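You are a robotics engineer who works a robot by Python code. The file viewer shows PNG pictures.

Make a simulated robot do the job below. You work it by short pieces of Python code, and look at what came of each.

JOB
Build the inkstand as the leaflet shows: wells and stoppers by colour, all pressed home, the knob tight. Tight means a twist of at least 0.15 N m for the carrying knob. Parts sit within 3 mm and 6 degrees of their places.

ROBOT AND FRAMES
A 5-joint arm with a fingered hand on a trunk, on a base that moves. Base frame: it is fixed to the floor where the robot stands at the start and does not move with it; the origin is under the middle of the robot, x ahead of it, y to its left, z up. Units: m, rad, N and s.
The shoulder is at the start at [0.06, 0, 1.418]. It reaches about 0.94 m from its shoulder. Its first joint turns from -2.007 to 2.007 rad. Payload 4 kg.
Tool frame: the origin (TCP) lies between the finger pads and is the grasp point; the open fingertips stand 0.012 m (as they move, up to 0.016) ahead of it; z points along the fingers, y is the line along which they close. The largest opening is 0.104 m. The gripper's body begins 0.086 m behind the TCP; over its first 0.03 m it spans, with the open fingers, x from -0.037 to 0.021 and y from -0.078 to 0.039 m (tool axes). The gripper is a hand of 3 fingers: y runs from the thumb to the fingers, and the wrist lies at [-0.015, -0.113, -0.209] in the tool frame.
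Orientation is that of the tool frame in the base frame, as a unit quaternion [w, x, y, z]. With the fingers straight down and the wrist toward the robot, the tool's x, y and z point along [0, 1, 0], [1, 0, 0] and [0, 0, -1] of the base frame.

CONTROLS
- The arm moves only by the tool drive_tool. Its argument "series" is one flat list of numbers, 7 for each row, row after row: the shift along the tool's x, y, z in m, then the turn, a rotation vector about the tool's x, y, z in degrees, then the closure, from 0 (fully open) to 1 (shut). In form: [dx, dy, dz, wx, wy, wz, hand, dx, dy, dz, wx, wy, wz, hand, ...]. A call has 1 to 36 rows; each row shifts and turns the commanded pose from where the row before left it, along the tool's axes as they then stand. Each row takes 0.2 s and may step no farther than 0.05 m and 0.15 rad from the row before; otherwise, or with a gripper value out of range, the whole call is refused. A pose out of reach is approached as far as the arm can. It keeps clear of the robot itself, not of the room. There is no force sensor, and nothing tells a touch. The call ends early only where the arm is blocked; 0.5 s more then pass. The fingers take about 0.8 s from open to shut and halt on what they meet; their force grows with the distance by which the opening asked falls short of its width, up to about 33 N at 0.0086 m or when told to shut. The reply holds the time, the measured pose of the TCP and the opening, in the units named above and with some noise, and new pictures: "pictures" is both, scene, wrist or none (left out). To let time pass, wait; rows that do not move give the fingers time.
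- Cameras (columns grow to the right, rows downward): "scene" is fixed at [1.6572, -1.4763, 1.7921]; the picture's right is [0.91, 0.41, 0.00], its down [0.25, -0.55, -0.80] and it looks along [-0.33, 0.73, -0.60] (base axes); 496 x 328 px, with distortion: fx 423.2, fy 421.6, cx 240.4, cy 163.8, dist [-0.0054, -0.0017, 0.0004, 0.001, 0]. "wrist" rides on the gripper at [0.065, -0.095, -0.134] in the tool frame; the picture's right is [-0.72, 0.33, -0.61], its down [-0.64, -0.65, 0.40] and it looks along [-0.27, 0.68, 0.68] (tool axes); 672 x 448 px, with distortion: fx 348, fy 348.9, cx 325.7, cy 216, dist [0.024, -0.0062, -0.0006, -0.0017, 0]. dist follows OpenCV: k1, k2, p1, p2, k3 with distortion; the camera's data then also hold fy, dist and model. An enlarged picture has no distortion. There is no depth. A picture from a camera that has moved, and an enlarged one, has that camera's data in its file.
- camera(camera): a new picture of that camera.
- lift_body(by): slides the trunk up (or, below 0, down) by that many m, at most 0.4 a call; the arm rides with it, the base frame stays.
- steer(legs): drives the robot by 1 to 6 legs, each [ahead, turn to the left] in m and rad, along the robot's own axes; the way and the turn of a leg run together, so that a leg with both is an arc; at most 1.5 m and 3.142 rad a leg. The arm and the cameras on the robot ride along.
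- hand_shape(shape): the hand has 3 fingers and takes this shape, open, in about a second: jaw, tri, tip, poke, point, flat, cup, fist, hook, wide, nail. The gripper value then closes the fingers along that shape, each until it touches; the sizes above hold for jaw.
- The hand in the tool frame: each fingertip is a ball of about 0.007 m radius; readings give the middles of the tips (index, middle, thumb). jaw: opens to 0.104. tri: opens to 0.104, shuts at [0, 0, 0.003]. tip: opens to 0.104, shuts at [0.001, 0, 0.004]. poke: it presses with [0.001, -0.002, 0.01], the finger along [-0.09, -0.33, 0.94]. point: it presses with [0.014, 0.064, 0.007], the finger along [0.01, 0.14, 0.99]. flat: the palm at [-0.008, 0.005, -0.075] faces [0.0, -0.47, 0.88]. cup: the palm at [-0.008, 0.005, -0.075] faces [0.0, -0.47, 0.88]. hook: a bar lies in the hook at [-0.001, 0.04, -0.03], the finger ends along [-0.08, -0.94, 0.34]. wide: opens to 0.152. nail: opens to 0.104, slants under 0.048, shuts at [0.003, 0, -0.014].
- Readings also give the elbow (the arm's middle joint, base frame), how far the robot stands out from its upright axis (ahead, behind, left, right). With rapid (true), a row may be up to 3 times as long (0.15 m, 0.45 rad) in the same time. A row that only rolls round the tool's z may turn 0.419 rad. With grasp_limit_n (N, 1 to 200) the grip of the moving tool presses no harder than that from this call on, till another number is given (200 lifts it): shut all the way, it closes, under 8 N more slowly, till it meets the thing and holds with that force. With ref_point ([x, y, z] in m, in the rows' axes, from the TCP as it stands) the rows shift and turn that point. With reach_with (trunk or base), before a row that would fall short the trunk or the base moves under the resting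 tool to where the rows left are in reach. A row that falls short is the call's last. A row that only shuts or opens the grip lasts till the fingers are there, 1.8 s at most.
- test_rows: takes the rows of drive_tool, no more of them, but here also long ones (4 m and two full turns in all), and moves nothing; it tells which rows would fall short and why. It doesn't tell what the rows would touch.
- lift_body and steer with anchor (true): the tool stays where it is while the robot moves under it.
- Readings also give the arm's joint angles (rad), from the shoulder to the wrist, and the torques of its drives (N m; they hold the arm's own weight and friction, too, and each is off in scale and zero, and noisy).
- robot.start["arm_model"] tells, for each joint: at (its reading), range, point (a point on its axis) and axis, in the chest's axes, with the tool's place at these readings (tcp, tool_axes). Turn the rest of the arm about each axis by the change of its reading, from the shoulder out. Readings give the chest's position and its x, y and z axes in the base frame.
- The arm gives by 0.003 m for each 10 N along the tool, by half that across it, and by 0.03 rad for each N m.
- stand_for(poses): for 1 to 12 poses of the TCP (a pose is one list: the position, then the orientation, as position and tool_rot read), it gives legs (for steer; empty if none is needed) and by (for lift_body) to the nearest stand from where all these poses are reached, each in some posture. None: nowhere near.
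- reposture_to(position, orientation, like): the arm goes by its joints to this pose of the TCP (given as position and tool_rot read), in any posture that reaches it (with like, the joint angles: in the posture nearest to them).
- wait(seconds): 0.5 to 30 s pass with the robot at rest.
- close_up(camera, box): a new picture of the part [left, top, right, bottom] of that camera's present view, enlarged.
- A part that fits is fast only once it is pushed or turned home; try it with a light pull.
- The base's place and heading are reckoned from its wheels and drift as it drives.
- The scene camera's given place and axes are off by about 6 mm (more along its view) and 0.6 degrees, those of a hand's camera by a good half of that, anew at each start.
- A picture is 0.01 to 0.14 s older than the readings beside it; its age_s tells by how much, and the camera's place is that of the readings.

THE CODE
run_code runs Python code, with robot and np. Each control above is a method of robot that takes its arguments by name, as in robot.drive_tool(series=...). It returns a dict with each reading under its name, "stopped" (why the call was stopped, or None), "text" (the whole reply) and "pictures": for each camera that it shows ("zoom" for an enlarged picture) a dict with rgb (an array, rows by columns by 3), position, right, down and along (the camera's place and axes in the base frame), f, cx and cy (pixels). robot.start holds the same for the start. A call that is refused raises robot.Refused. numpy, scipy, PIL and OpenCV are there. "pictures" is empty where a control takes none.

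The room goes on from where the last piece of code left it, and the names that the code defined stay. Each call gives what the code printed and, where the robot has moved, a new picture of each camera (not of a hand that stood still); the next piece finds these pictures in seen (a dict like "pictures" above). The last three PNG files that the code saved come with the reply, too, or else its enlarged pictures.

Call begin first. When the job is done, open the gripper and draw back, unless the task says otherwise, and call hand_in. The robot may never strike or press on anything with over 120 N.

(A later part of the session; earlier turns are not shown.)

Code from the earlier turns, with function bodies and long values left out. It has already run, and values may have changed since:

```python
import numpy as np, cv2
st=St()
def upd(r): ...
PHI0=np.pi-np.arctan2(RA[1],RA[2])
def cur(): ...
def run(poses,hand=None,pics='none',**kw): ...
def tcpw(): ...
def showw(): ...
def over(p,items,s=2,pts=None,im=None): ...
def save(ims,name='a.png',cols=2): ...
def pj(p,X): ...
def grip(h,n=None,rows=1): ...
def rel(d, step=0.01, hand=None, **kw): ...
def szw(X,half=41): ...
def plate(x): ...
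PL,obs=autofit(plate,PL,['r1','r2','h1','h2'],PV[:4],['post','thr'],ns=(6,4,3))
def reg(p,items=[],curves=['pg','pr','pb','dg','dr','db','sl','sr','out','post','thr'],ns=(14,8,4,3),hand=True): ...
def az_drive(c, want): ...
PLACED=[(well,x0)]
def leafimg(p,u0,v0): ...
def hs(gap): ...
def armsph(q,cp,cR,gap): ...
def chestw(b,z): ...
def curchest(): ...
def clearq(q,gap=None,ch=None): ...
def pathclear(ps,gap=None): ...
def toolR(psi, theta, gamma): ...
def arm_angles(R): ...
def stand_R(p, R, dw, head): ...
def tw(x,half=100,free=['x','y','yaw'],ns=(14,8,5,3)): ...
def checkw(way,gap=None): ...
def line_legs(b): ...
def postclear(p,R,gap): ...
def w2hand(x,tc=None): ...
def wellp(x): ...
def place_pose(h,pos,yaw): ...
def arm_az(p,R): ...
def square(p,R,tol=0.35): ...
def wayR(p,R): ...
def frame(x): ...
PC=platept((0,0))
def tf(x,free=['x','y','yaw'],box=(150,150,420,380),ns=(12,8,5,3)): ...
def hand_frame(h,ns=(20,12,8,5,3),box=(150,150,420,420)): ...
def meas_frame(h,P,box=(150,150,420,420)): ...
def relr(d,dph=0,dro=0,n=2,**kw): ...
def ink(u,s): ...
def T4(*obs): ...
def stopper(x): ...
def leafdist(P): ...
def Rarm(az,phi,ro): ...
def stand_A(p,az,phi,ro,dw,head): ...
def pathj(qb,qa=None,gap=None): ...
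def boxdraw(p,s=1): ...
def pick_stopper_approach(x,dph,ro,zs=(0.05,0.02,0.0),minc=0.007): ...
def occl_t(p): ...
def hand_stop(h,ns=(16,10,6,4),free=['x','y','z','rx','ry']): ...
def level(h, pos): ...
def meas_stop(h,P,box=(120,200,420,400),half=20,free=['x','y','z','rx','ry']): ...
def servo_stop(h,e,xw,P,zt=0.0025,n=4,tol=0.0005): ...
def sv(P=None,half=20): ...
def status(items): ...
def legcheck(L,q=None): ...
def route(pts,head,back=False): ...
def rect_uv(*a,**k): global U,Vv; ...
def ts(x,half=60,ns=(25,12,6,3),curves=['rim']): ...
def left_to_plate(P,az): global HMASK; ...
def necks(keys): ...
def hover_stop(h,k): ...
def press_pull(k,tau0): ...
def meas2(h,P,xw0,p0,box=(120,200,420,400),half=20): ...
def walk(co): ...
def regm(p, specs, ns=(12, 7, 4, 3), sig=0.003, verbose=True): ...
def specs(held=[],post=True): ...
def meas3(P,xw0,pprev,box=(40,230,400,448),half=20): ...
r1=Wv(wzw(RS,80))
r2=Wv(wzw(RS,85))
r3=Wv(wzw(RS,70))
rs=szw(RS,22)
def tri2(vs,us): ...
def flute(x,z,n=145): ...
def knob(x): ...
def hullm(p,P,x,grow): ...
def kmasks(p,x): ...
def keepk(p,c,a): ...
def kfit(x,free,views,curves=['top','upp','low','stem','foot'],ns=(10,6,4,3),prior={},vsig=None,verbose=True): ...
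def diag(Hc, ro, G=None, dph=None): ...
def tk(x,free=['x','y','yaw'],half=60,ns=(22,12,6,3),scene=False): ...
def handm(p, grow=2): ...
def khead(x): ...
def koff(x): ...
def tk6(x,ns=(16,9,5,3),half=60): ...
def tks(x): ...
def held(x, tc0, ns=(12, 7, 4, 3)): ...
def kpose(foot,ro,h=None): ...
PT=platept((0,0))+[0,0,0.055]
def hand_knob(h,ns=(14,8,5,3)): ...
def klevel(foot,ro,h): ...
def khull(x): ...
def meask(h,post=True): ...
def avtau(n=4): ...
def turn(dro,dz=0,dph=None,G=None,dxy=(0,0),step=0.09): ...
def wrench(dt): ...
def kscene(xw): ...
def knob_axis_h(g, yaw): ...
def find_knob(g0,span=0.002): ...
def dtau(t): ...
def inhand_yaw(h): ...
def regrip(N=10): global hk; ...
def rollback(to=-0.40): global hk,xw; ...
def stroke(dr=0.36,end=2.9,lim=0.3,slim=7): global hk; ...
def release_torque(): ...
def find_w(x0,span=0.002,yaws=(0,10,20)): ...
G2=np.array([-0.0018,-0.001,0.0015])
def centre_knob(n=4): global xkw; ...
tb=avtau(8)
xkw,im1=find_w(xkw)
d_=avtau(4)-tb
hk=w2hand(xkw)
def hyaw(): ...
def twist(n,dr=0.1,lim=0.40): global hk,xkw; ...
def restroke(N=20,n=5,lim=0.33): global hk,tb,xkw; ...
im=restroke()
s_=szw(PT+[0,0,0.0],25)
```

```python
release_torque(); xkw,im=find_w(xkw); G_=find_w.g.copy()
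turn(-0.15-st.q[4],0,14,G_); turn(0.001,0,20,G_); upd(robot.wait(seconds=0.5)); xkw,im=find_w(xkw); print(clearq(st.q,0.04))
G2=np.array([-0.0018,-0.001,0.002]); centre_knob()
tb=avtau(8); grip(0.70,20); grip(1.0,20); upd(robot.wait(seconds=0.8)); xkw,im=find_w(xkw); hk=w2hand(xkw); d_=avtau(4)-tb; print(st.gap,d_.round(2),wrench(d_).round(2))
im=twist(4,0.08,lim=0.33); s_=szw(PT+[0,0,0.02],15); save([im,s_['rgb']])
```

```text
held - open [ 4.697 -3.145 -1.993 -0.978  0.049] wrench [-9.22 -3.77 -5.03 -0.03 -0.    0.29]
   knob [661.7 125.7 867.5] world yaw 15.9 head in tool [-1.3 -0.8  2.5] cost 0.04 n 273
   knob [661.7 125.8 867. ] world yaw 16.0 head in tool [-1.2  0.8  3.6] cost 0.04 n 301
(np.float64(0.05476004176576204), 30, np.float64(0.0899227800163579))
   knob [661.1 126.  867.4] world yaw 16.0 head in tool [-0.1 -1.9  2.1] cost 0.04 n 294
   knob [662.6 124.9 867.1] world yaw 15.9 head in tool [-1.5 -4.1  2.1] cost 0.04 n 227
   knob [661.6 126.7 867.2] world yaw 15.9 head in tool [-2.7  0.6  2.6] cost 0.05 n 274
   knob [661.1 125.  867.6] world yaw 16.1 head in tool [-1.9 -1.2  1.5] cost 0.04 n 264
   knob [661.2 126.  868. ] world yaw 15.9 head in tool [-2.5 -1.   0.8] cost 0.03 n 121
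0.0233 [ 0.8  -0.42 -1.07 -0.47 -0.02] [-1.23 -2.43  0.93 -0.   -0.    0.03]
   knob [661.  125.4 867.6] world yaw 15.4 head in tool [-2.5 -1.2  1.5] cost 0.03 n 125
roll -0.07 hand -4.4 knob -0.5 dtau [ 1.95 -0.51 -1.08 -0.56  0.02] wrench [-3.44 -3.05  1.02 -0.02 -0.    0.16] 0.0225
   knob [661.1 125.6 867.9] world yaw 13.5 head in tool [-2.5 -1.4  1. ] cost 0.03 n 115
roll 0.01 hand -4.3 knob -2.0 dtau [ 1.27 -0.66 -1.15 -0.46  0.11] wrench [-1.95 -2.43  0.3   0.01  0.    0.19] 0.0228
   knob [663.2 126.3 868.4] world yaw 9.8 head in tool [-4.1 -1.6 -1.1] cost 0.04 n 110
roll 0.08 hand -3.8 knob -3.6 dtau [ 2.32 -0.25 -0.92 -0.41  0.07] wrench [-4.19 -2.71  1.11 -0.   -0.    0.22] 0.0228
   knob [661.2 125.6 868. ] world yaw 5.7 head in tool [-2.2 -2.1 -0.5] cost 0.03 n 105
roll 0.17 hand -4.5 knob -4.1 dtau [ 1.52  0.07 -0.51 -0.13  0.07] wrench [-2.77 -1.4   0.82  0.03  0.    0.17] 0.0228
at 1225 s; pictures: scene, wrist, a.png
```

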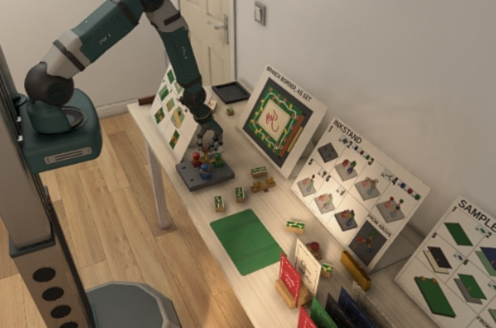

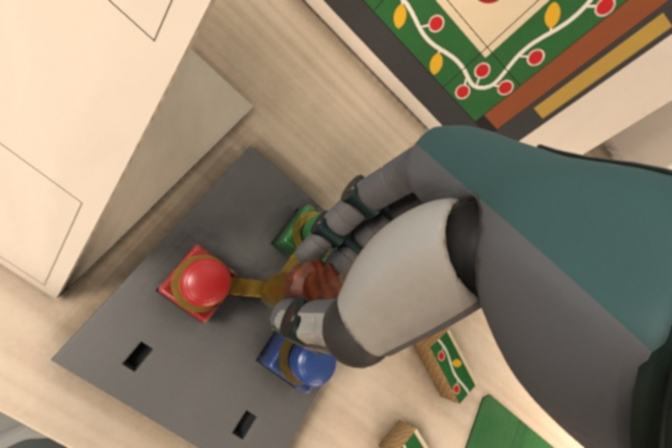

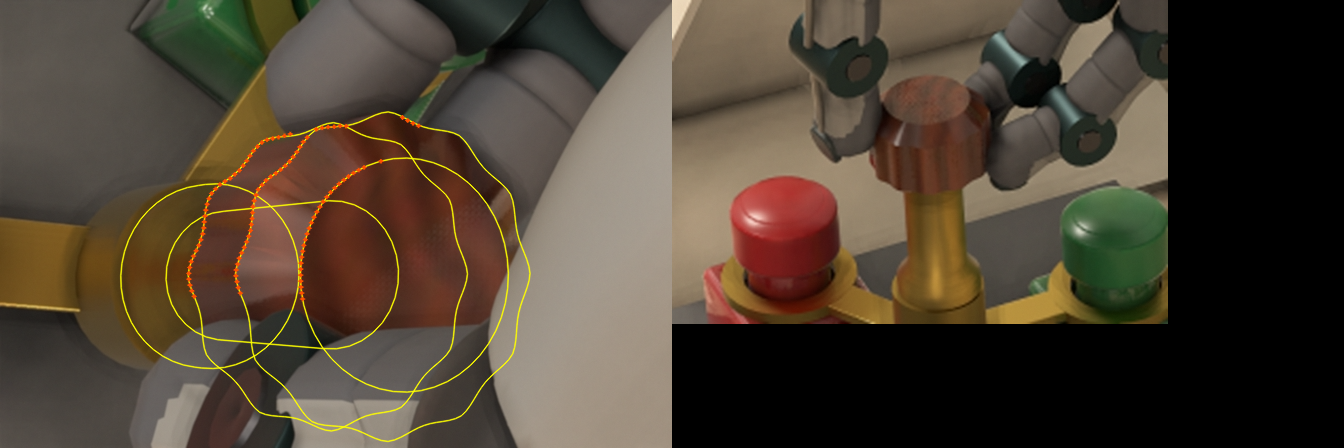

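```python
im=twist(4,0.09,lim=0.30); print(clearq(st.q,0.04)); s_=szw(PT+[0,0,0.02],15); save([im,s_['rgb']])
```

```text
knob [661.  125.8 868.1] world yaw 1.5 head in tool [-2.9 -1.8  0.7] cost 0.03 n 109
roll 0.26 hand -4.6 knob -4.2 dtau [ 2.93 -0.5   0.    0.15  0.08] wrench [-5.97 -0.24 -1.89  0.03  0.    0.29] 0.0227
   knob [662.2 125.5 867.9] world yaw 0.9 head in tool [-4.4 -1.6  0.7] cost 0.03 n 107
roll 0.35 hand -4.7 knob -0.6 dtau [ 4.13 -0.06  0.74  0.31  0.  ] wrench [-8.76  0.28 -1.57 -0.01 -0.    0.31] 0.0232
(np.float64(0.07822928779405502), 0, np.float64(0.08688293006256376))
at 1229 s; pictures: scene, wrist, a.png
```

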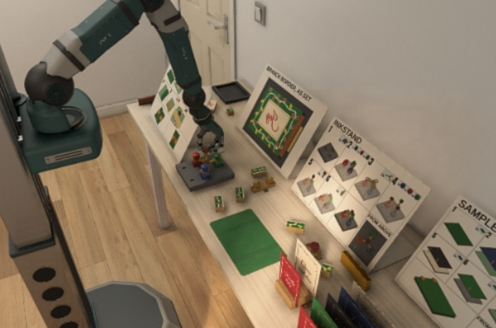

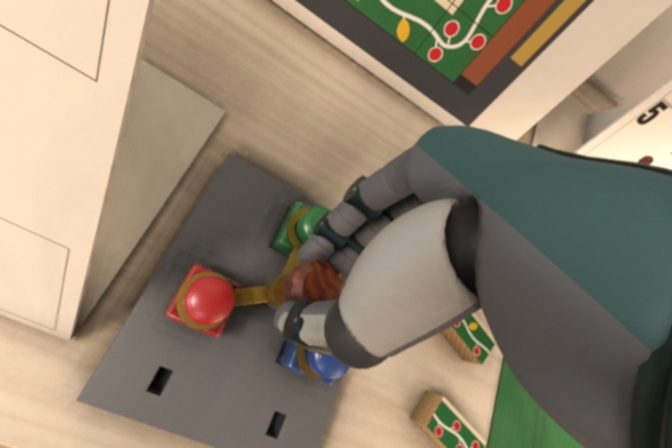

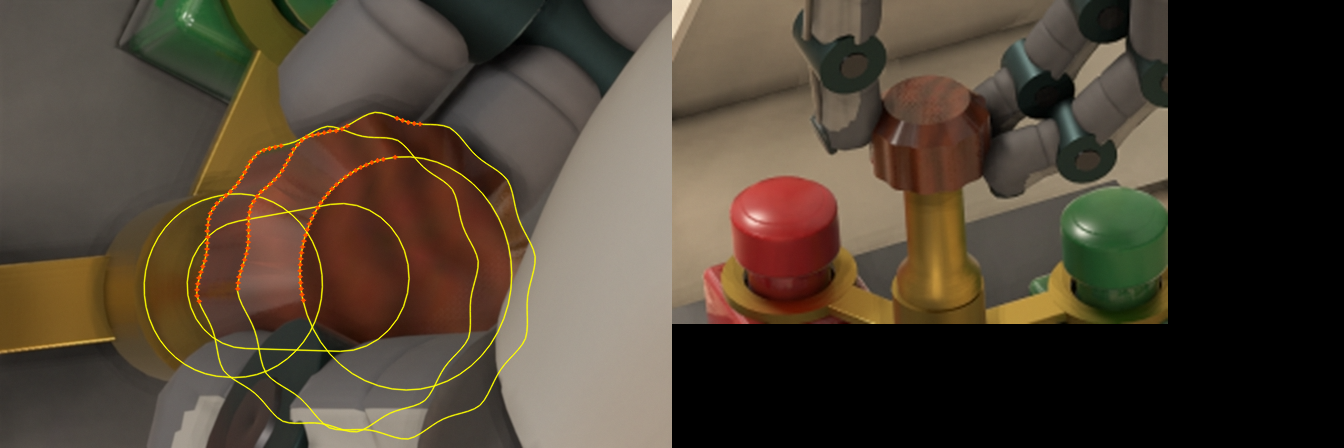

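```python
for i in range(3):
    w_=wrench(avtau(4)-tb); y0=xkw['yaw']
    turn(0.06,0,None,find_w.g.copy(),np.clip(w_[:2]*0.00035,-0.0025,0.0025)); upd(robot.wait(seconds=0.5)); d_=avtau(8)-tb
    xkw,im=find_w(dict(xkw,yaw=y0-0.03),yaws=(0,5,-5,12,-12)); hk=w2hand(xkw)
    print('roll %.2f knob %.1f'%(st.q[4],(np.degrees(xkw['yaw']-y0)+15)%30-15),d_.round(2),wrench(d_).round(2))
w_=release_torque(); xkw,im=find_w(xkw)
```

```text
knob [662.3 125.4 867.6] world yaw 0.5 head in tool [-4.4 -0.5  0.3] cost 0.03 n 110
roll 0.40 knob -0.4 [ 0.07 -1.73 -1.95 -0.79  0.24] [ 0.84 -3.07 -1.05 -0.01 -0.    0.15]
Traceback (most recent call last):
  File "code178", line 5, in find_w
    x,_=kfit(dict(x0,x=x0['x']+d[0]*span,y=x0['y']+d[1]*span,d=0,rh=KNOB['rh']-0.0004),['x','y'],[z],['top','upp','low'],ns=(20,10),verbose=False); x.update(d=KNOB['d'],rh=KNOB['rh'])
        ~~~~^^^^^^^^^^^^^^^^^^^^^^^^^^^^^^^^^^^^^^^^^^^^^^^^^^^^^^^^^^^^^^^^^^^^^^^^^^^^^^^^^^^^^^^^^^^^^^^^^^^^^^^^^^^^^^^^^^^^^^^^^^^^^^^^^^^^^^
  File "code149", line 20, in kfit
    x=fit(knob,{**x,**{k:x0[k] for k in prior}},free,obs,prior,verbose and j==len(ns)-1,vsig)
  File "code29", line 20, in fit
    s=least_squares(f,v,x_scale=xs,max_nfev=40); r=f(s.x)
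  File "code29", line 16, in f
    r=np.concatenate(r); r=r/(1+(r/1.5)**2)**0.3*WT
ValueError: need at least one array to concatenate
at 1238 s; pictures: scene, wrist, 2264_zoom.png, 2277_zoom.png
```

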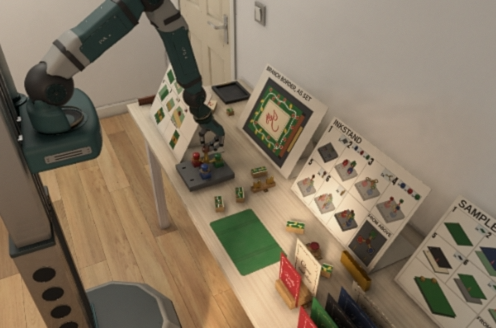

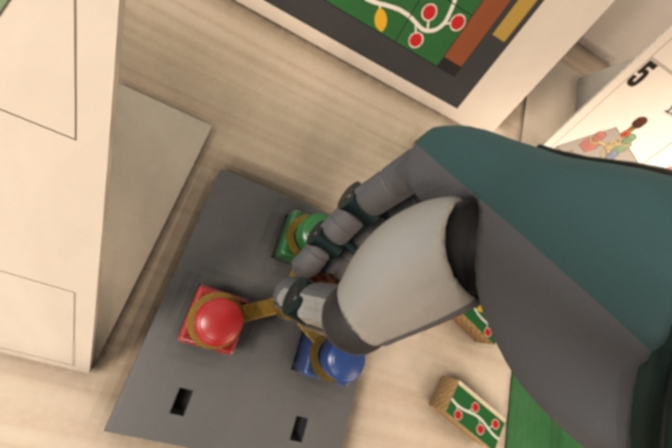

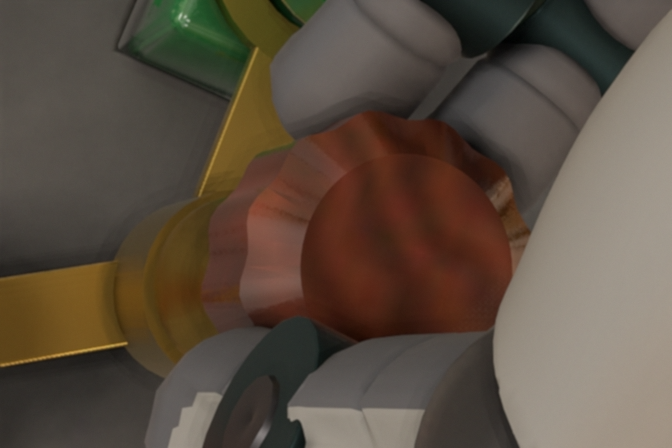

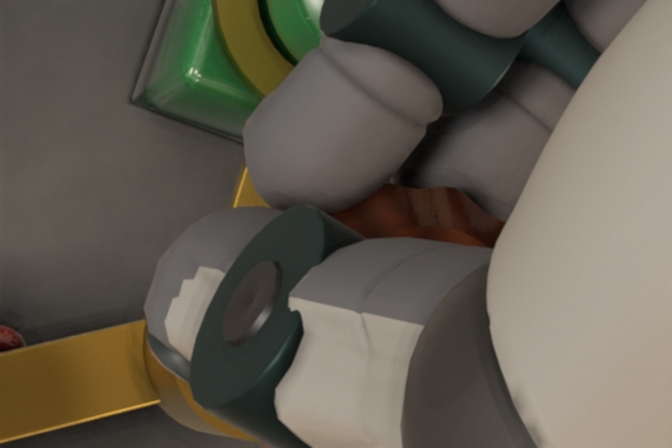

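```python
d_=avtau(3)-tb; print(st.gap,st.tips,d_.round(2),wrench(d_).round(2)); showw(); s_=szw(PT+[0,0,0.01],30)
```

```text
0.0161 [[ 0.0057  0.0062  0.0017]
 [-0.0097  0.0169  0.0031]
 [ 0.0065 -0.0102  0.0009]] [ 8.68  5.84  6.32  2.36 -0.56] [-20.38   6.3    4.86  -0.03  -0.01   0.24]
tcp [0.6531 0.1326 0.9152] yaw_y 76.30 z [-0.2252 -0.3098 -0.9238] q [-0.192  0.909  2.002 -0.075  0.471] gap 0.0161 tau [  8.75 -12.48   1.86   1.86  -0.55] chest z 1.3074
at 1239 s; pictures: scene, wrist, 2281_zoom.png
```

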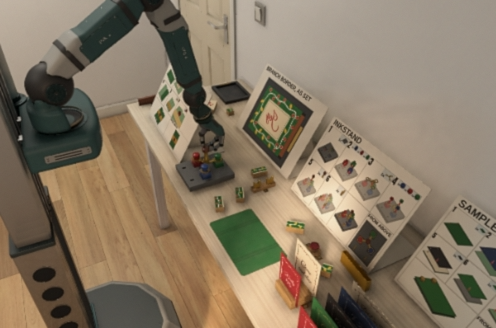

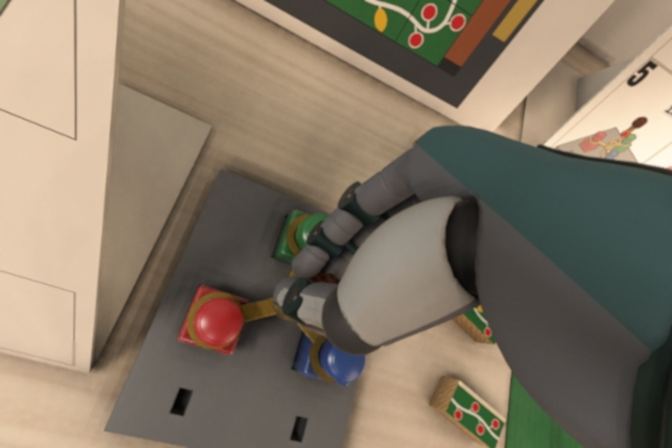

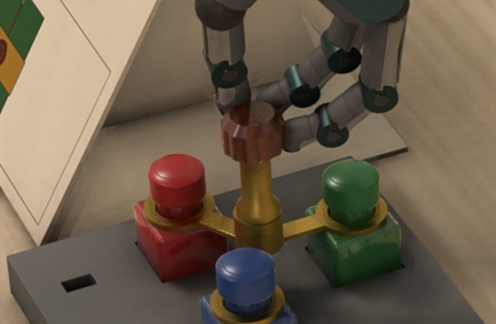

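```python
grip(0.58); upd(robot.wait(seconds=0.8)); d_=avtau(3)-tb; print(st.gap,d_.round(2),wrench(d_).round(2))
xkw,im=find_w(dict(xkw,x=0.662,y=0.1255,z=0.8674)); v0=reg(szw(PC+[0,0,0.03],40),[(khull,xkw)]); save([im,over(v0,[(plate,PL)],1)])
```

```text
0.0453 [-0.06  0.12  0.39 -0.09  0.  ] [ 0.13  0.05  0.51 -0.07 -0.01  0.  ]
   knob [662.5 126.9 866.8] world yaw 1.3 head in tool [-6.6 -0.2 -0.1] cost 0.04 n 237
  reg off [ 0.5 -0.   1.5] 67
at 1242 s; pictures: scene, wrist, a.png
```

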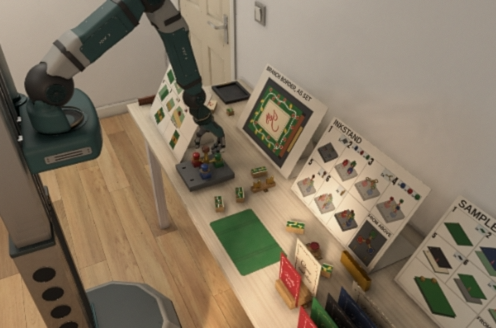

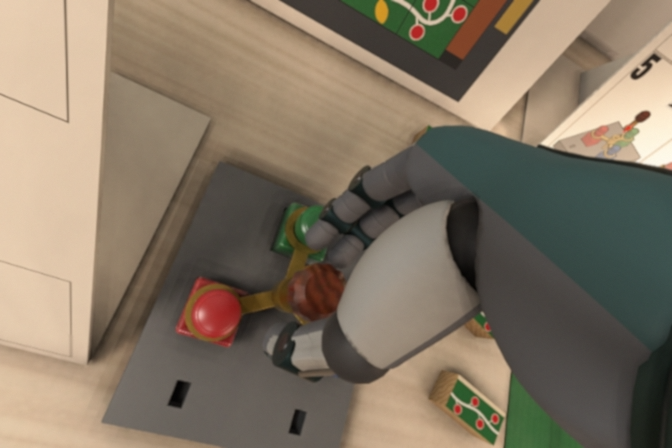

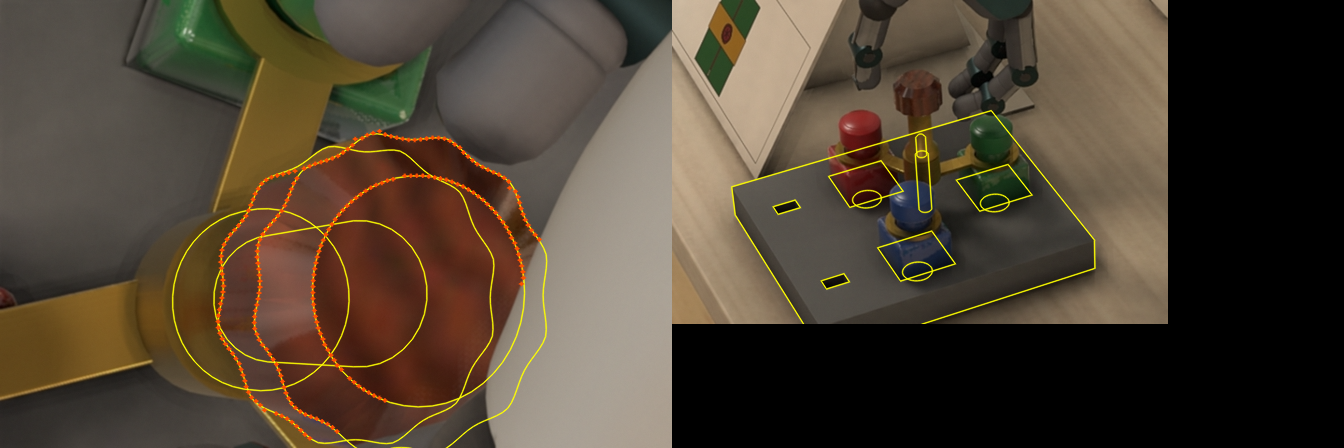

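```python
G_=find_w.g.copy(); turn(-0.15-st.q[4],0,14,G_); upd(robot.wait(seconds=0.5)); xkw,im=find_w(xkw)
G2=np.array([-0.0005,-0.001,0.002]); centre_knob(5)
tb=avtau(8); grip(0.70,22); grip(1.0,22); upd(robot.wait(seconds=0.8)); xkw,im=find_w(xkw); hk=w2hand(xkw); d_=avtau(4)-tb; print(st.gap,d_.round(2),wrench(d_).round(2))
im=twist(3,0.08,lim=0.30); s_=szw(PT+[0,0,0.02],15); save([im,s_['rgb']])
```

```text
knob [661.9 125.1 868.4] world yaw 1.4 head in tool [-7.3 -2.5 -1. ] cost 0.03 n 205
   knob [661.8 125.4 867.4] world yaw 1.4 head in tool [ 2.1 -0.1  3.2] cost 0.04 n 324
   knob [661.3 125.3 867.1] world yaw 1.4 head in tool [-0.1  0.2  1.8] cost 0.04 n 310
   knob [662.1 126.2 867.6] world yaw 1.2 head in tool [-0.3 -1.5  1.8] cost 0.04 n 295
   knob [661.8 125.6 868. ] world yaw 1.2 head in tool [-0.6 -0.1  1.5] cost 0.03 n 131
0.0199 [-0.46 -1.05 -1.89 -0.72 -0.  ] [ 1.55 -3.11  0.56  0.01  0.   -0.07]
   knob [662.9 125.7 867.7] world yaw 1.1 head in tool [-1.8 -0.2  1.7] cost 0.03 n 127
roll -0.07 hand -4.0 knob -0.1 dtau [ 0.18 -0.75 -2.48 -0.93  0.08] wrench [ 0.71 -4.76  2.47  0.03  0.    0.06] 0.0201
   knob [662.1 123.8 867.1] world yaw 0.5 head in tool [-1.  -1.8  2.8] cost 0.04 n 128
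roll 0.00 hand -3.8 knob -0.6 dtau [-0.67 -1.12 -2.2  -0.85  0.21] wrench [ 2.52 -3.61  0.97  0.01  0.    0.1 ] 0.0197
   knob [662.3 126.3 867.2] world yaw 23.1 head in tool [-2.1  0.5  2.2] cost 0.04 n 128
roll 0.08 hand -3.9 knob -7.4 dtau [-1.71 -1.64 -2.35 -0.85  0.32] wrench [ 4.8  -2.98 -0.41  0.03  0.    0.12] 0.0196
at 1260 s; pictures: scene, wrist, a.png
```

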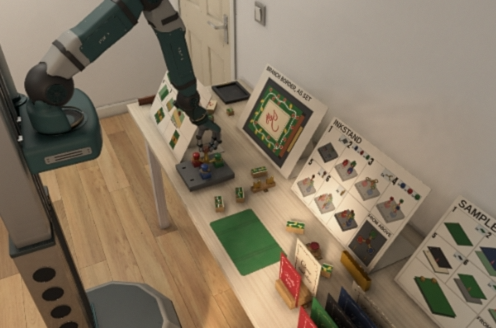

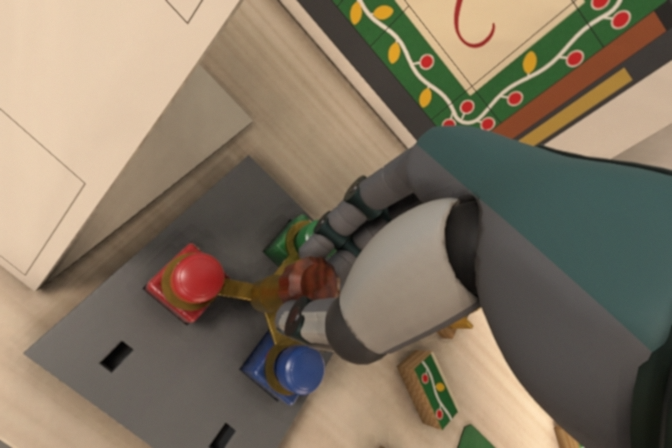

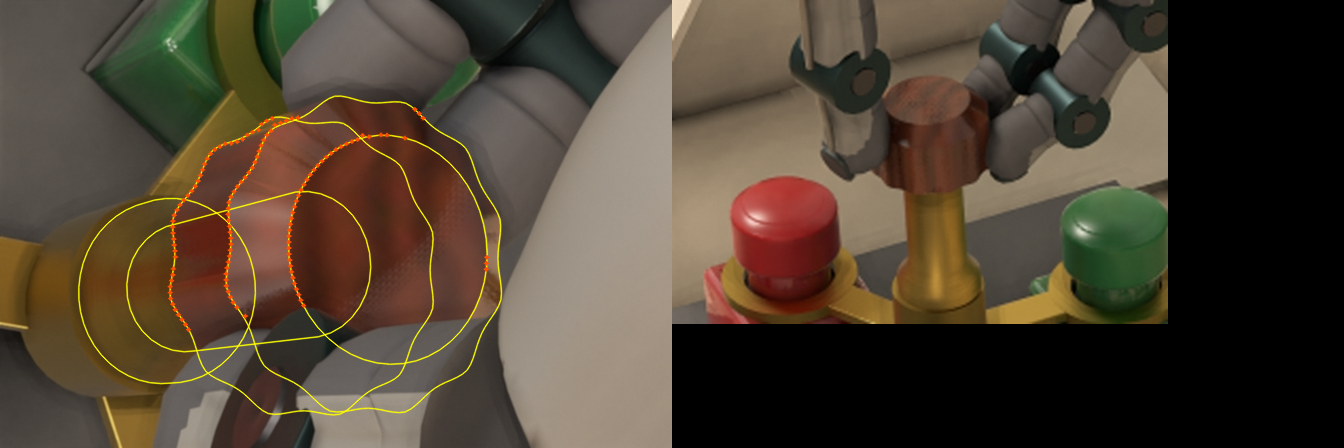

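```python
LOG=[]; TOT=[0]
def twist(n,dr=0.08):
    global xkw,hk
    G=find_w.g.copy(); w=wrench(avtau(3)-tb)
    for i in range(n):
        y0=xkw['yaw']; h0=hyaw(); turn(dr,float(np.clip(w[2]*0.0001,-0.0005,0.0005)),None,G,np.clip(w[:2]*0.00015,-0.001,0.001)); upd(robot.wait(seconds=0.5)); d=avtau(6)-tb
        try: xkw,im=find_w(dict(xkw,yaw=y0-0.04),yaws=(0,5,-5,12,-12))
        except Exception: print('lost sight'); grip(0.58); return None
        hk=w2hand(xkw); dk=(np.degrees(xkw['yaw']-y0)+20)%30-20; w=wrench(d); TOT[0]+=dk; LOG.append((TOT[0],dk,*w,*d))
        print('roll %.2f hand %.1f knob %.1f (sum %.0f)'%(st.q[4],hyaw()-h0,dk,TOT[0]),'tau5 %.2f'%d[4],'F',w[:3].round(1),'Mz %.2f corr %.2f'%(w[5],w[5]+0.013*w[0]),st.gap)
        if find_w.g[0]<-0.0038 or np.linalg.norm(w[:3])>11 or st.r['stopped']: break
    return im
def restroke(N=24,n=5):
    global xkw,tb,hk
    grip(0.6); upd(robot.wait(seconds=0.5)); xkw,im=find_w(xkw); G=find_w.g.copy()
    turn(-0.2-st.q[4],0,12,G); upd(robot.wait(seconds=0.5)); xkw,im=find_w(xkw); centre_knob(5)
    tb=avtau(8); grip(0.70,N); grip(1.0,N); upd(robot.wait(seconds=0.8)); xkw,im=find_w(xkw); hk=w2hand(xkw)
    return twist(n)
im=twist(3)
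im=restroke(); s_=szw(PT+[0,0,0.02],15); save([im,s_['rgb']] if im is not None else [s_['rgb']])
```

```text
knob [661.9 124.  867.4] world yaw 18.0 head in tool [-0.8 -1.1  2.4] cost 0.03 n 117
roll 0.16 hand -4.4 knob -5.1 (sum -5) tau5 0.26 F [ 0.7 -1.6 -1.8] Mz 0.22 corr 0.23 0.019
   knob [661.9 126.2 867.8] world yaw 16.2 head in tool [-0.8  0.9  1.3] cost 0.03 n 133
roll 0.24 hand -4.3 knob -1.7 (sum -7) tau5 0.24 F [-1.3 -1.8  0.5] Mz 0.28 corr 0.26 0.0189
   knob [662.2 126.  867.1] world yaw 12.0 head in tool [-1.   0.7  1.9] cost 0.04 n 131
roll 0.32 hand -3.9 knob -4.2 (sum -11) tau5 0.24 F [-1.1 -2.2  0.8] Mz 0.26 corr 0.25 0.0192
   knob [662.4 125.9 867.4] world yaw 12.8 head in tool [-0.  -1.2  1.8] cost 0.04 n 301
   knob [662.2 126.2 867.2] world yaw 12.7 head in tool [-0.9  0.8  2.1] cost 0.04 n 298
   knob [662.4 125.4 867.3] world yaw 12.9 head in tool [ 0.7 -1.5  2.7] cost 0.04 n 312
   knob [661.2 125.2 867. ] world yaw 13.0 head in tool [ 1.6 -1.7  1.2] cost 0.04 n 324
   knob [661.8 126.3 867.1] world yaw 12.9 head in tool [-3.4 -1.9  3.7] cost 0.04 n 242
   knob [661.7 125.9 867.7] world yaw 12.8 head in tool [-0.6 -1.8 -0.1] cost 0.04 n 270
   knob [662.5 124.9 867.8] world yaw 12.9 head in tool [-1.4 -2.4  2.3] cost 0.03 n 251
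   knob [663.1 125.9 867.4] world yaw 12.7 head in tool [-2.4 -1.7  2.2] cost 0.03 n 122
   knob [662.9 125.5 867.8] world yaw 12.4 head in tool [-1.7 -1.9  1.8] cost 0.04 n 132
roll -0.12 hand -4.0 knob -0.3 (sum -11) tau5 -0.03 F [-5.6  1.4 -3.7] Mz 0.21 corr 0.13 0.0175
   knob [662.6 126.1 867.7] world yaw 12.1 head in tool [-1.8 -1.   1.6] cost 0.03 n 136
roll -0.04 hand -3.9 knob -0.3 (sum -12) tau5 0.11 F [-2.2  0.8 -3.1] Mz 0.20 corr 0.18 0.0174
   knob [661.9 125.3 867.6] world yaw 12.1 head in tool [-1.4 -1.8  1.7] cost 0.03 n 120
roll 0.04 hand -4.1 knob -0.0 (sum -12) tau5 0.04 F [-5.7  0.6 -3.8] Mz 0.27 corr 0.20 0.0175
   knob [661.6 125.6 867.6] world yaw 12.1 head in tool [-1.7 -1.6  1.5] cost 0.03 n 129
roll 0.12 hand -4.0 knob -0.0 (sum -12) tau5 0.10 F [-4.3 -1.  -0.2] Mz 0.28 corr 0.22 0.0174
   knob [662.8 125.8 867.8] world yaw 11.5 head in tool [-3.2 -2.1  1.4] cost 0.04 n 114
roll 0.20 hand -4.1 knob -0.6 (sum -12) tau5 0.24 F [ 1.  -1.8  2.4] Mz 0.22 corr 0.23 0.0169
at 1297 s; pictures: scene, wrist, a.png
```

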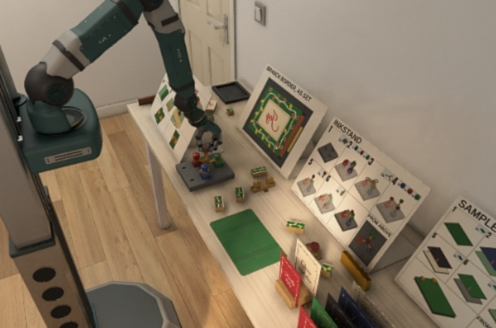

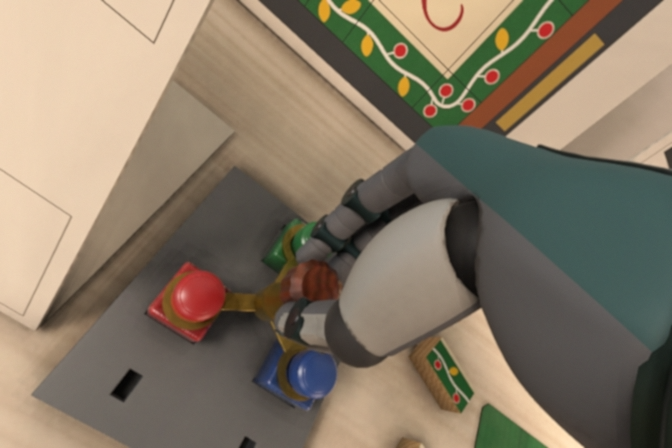

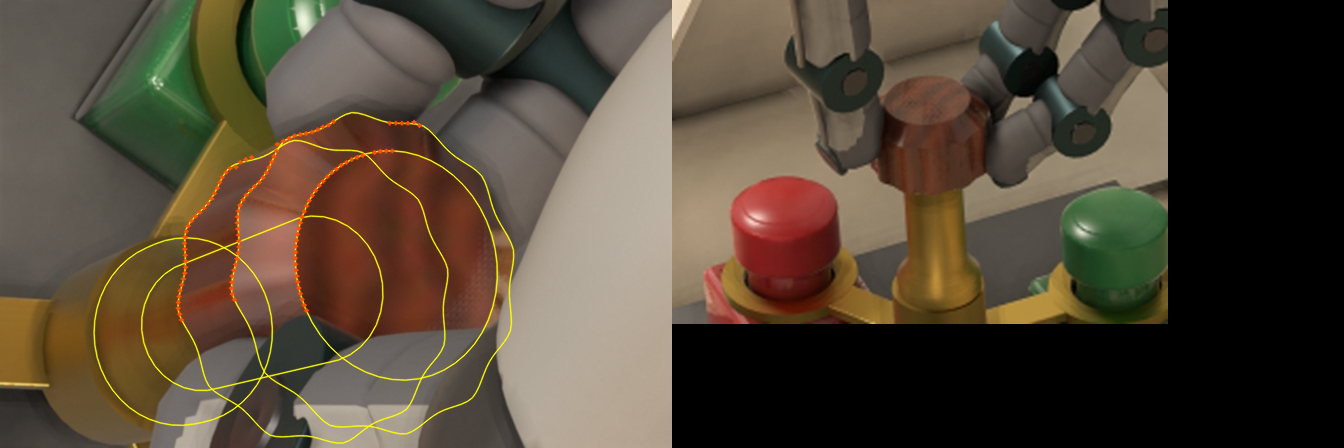

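```python
w_=release_torque(); xkw,im=find_w(xkw)
rel([0,0,0.035],0.007); ps,cl=checkw([([0.72,0.09,0.98],0,0)]); assert cl[0]>0.03; run(ps); upd(robot.wait(seconds=0.5)); showw()
PLACED.append((khull,dict(xkw,x=PT[0],y=PT[1],z=0.8672)))
vw,vsn,out=status([('frame',frame,PLACED[3][1],['o0','o1','o2'],['x','y','z','yaw','rx','ry'])])
```

```text
held - open [-0.964  0.217 -0.584 -0.111  0.307] wrench [ 2.87 -0.73  1.47  0.03  0.01  0.23]
   knob [661.9 125.1 867.7] world yaw 12.1 head in tool [-3.1 -2.7  0.7] cost 0.04 n 237
clear [0.0854 0.1321]
tcp [0.7212 0.0894 0.9809] yaw_y 92.73 z [-0.0006 -0.0044 -1.    ] q [-0.082  0.689  2.428 -0.614  0.002] gap 0.039 tau [  0.48 -14.7   -2.3   -0.94   0.05] chest z 1.3059
  reg off [ 1.7 -1.7  0.7] 153
  reg off [ 1.1 -0.3  1.8] 92
x=662.92(0.10) y=124.41(0.12) z=852.14(0.17) yaw=0.27(0.13) rx=0.15(0.19) ry=0.01(0.23) | n 101 med mm 0.15
    frame shift mm [ 0.31 -0.2  -0.08]
at 1309 s; pictures: scene, wrist, 2458_zoom.png, 2462_zoom.png, 2463_zoom.png
```

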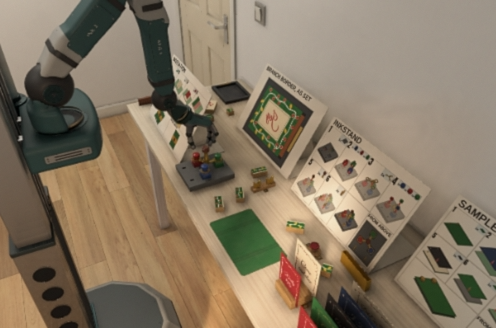

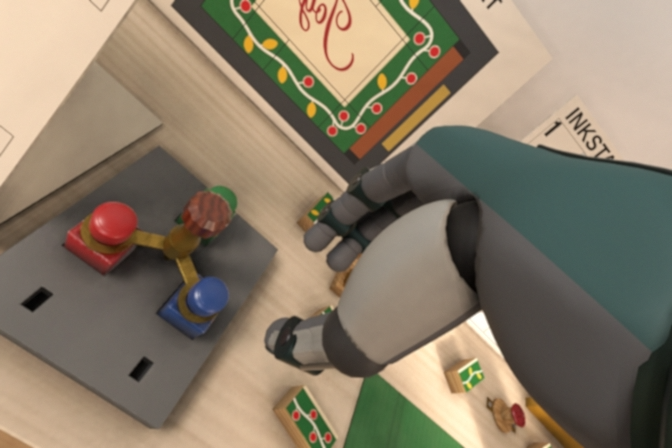

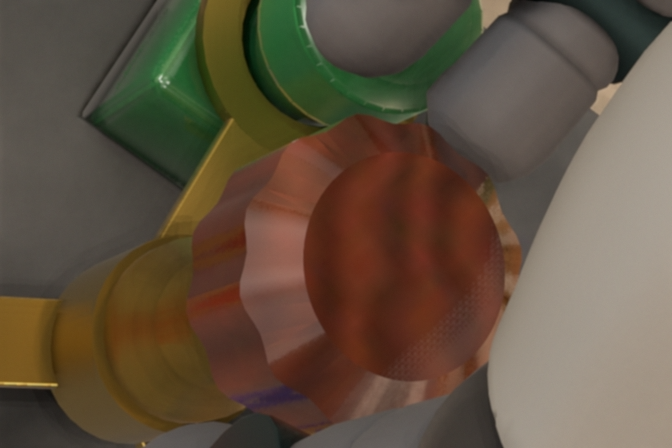

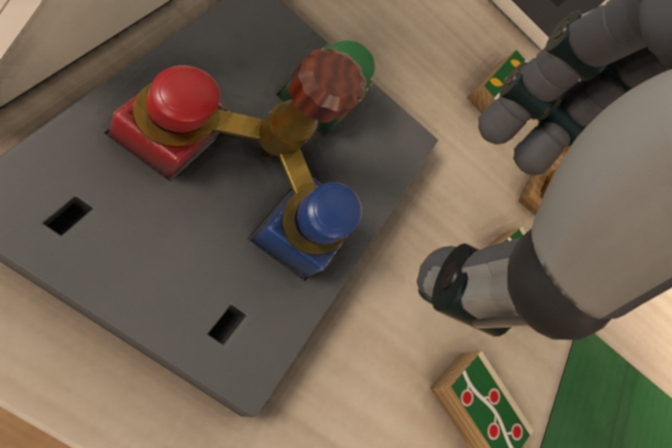

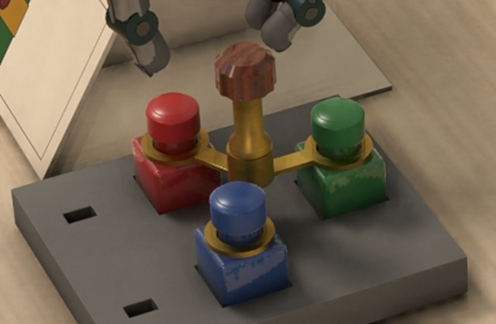

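```python
rs['off']=np.array([0.0009,-0.0002,0.0016])
o_=np.array([672,448])
A=[tri2([r3,rs],[np.array(a)-o_,b]) for a,b in [((1008,773),(182,167)),((1059,687),(246,148)),((985,853),(184,238)),((1121,577),(326,119)),((1164,504),(388,100)),((1091,660),(329,190))]]
for a in A: print((a[0]*1000).round(1),np.round(a[1],4))
def rest(x):
    t,W,H,a,b,D,tw,tl=[x[k] for k in('t','W','H','a','b','D','tw','tl')]
    prof=[(-W,0),(-W,H),(-W+a,H),(-b,H-D),(b,H-D),(W-a,H),(W,H),(W,0)]
    M={}
    for s,n in((-1,'L'),(1,'R')):
        P=np.array([(s*t,y,z) for y,z in prof])
        M['n'+n]=('c',P[0:2]); M['f'+n]=('c',P[6:8]); M['v'+n]=('c',P[1:7]); M['b'+n]=('c',P[[7,0]])
        M['t'+n]=('c',np.array([(s*t,-tw,0),(s*t,-tw,-tl),(s*t,tw,-tl),(s*t,tw,0)]))
    for n,(y,z) in dict(e0=prof[0],e1=prof[1],e2=prof[2],e5=prof[5],e6=prof[6],e7=prof[7],e8=(-tw,-tl),e9=(tw,-tl)).items(): M[n]=('c',np.array([(-t,y,z),(t,y,z)]))
    return M
XR=[]
for i in (0,3):
    n_,f_,b_=A[i][0],A[i+1][0],A[i+2][0]; c_=(n_+f_)/2; d_=f_-n_
    XR.append(dict(x=c_[0],y=c_[1],z=b_[2],yaw=np.arctan2(d_[1],d_[0])-np.pi/2,rx=0,ry=0,t=0.004,W=np.linalg.norm(d_)/2+0.0015,H=c_[2]-b_[2],a=0.003,b=0.003,D=0.009,tw=0.007,tl=0.01)); print(XR[-1])
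save([over(p_,[(rest,XR[0]),(rest,XR[1])],1) for p_ in (r1,r2,r3,rs)])
```

```text
[833.3 233.4 842.3] [0.0006 0.0006]
[833.5 256.  841.6] [0.0003 0.0003]
[837.5 232.3 816.6] [0.0005 0.0005]
[833.3 285.  842.6] [0.0004 0.0004]
[833.5 307.4 842. ] [0.0002 0.0002]
[837.  285.  815.9] [0.0003 0.0003]
{'x': np.float64(0.833412678090296), 'y': np.float64(0.2446902380260777), 'z': np.float64(0.816635288403537), 'yaw': np.float64(-0.010393227253711501), 'rx': 0, 'ry': 0, 't': 0.004, 'W': np.float64(0.012766762173615281), 'H': np.float64(0.025300595153037064), 'a': 0.003, 'b': 0.003, 'D': 0.009, 'tw': 0.007, 'tl': 0.01}
{'x': np.float64(0.8333871418472426), 'y': np.float64(0.29619289622086076), 'z': np.float64(0.8159156151442107), 'yaw': np.float64(-0.006475543949076679), 'rx': 0, 'ry': 0, 't': 0.004, 'W': np.float64(0.012744544851483174), 'H': np.float64(0.02640188546206257), 'a': 0.003, 'b': 0.003, 'D': 0.009, 'tw': 0.007, 'tl': 0.01}
at 1309 s; pictures: a.png
```

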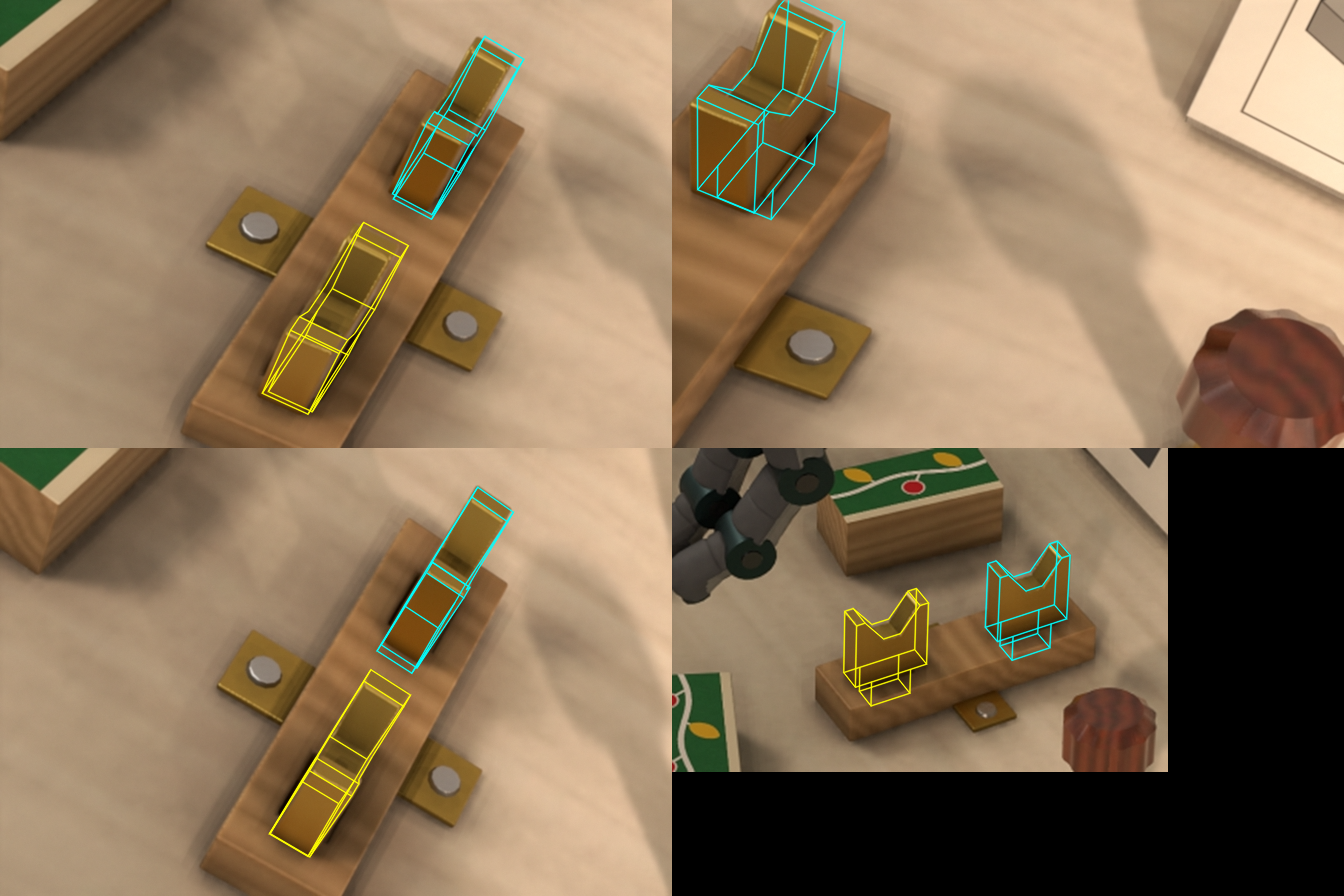

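```python
ps,cl=checkw([([0.80,0.08,0.99],0,0),([0.92,0.08,0.93],0,0)]); assert cl[0]>0.03; run(ps); grip(0.77); upd(robot.wait(seconds=0.8)); showw(); print(st.tips)
def profile(x0,half=24,s=8):
    p,R=tcpw(); v=szw(p+R@[0,0,-0.025],half); v['off']=np.array([0.0009,-0.0002,0.0016])
    ys=np.arange(-70*s,70*s)/s/1000; zs=np.arange(-70*s,20*s)/s/1000; Y,Z=np.meshgrid(ys,zs); X=np.c_[np.full(Y.size,x0),Y.ravel(),Z.ravel()]@R.T+p
    C=(X-v['off']-v['position'])@np.array([v['right'],v['down'],v['along']]).T; u0=pj(v,X[:1])[0]; uu=C[:,0]/C[:,2]*v['f']+v['cx']; vv=C[:,1]/C[:,2]*v.get('fy',v['f'])+v['cy']; uu+=u0[0]-uu[0]; vv+=u0[1]-vv[0]
    im=cv2.remap(v['rgb'],uu.reshape(Y.shape).astype('f4'),vv.reshape(Y.shape).astype('f4'),cv2.INTER_CUBIC)
    for a in range(-70,71,10): cv2.line(im,((a+70)*s,0),((a+70)*s,90*s),(0,255,255) if a==0 else (200,200,0),1); cv2.putText(im,str(a),((a+70)*s+2,12),0,0.45,(255,255,255),1)
    for a in range(-70,21,10): cv2.line(im,(0,(a+70)*s),(140*s,(a+70)*s),(0,255,255) if a==0 else (200,200,0),1); cv2.putText(im,str(a),(2,(a+70)*s-2),0,0.45,(255,255,255),1)
    for t in st.tips: cv2.circle(im,(int((t[1]*1000+70)*s),int((t[2]*1000+70)*s)),7*s,(255,0,255),1)
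    return im
save([profile(-0.0175)],'a.png'); save([profile(-0.007)],'b.png')
```

```text
clear [0.165 0.115]
tcp [0.9174 0.0802 0.9291] yaw_y 65.65 z [-0.0022  0.0018 -1.    ] q [ 0.393  0.876  2.295 -0.677  0.002] gap 0.0245 tau [  0.24 -16.73  -2.58  -0.95   0.13] chest z 1.3059
[[ 0.0064  0.019   0.0034]
 [-0.0113  0.018   0.0035]
 [ 0.0001 -0.0193  0.0029]]
at 1313 s; pictures: scene, wrist, a.png, b.png
```

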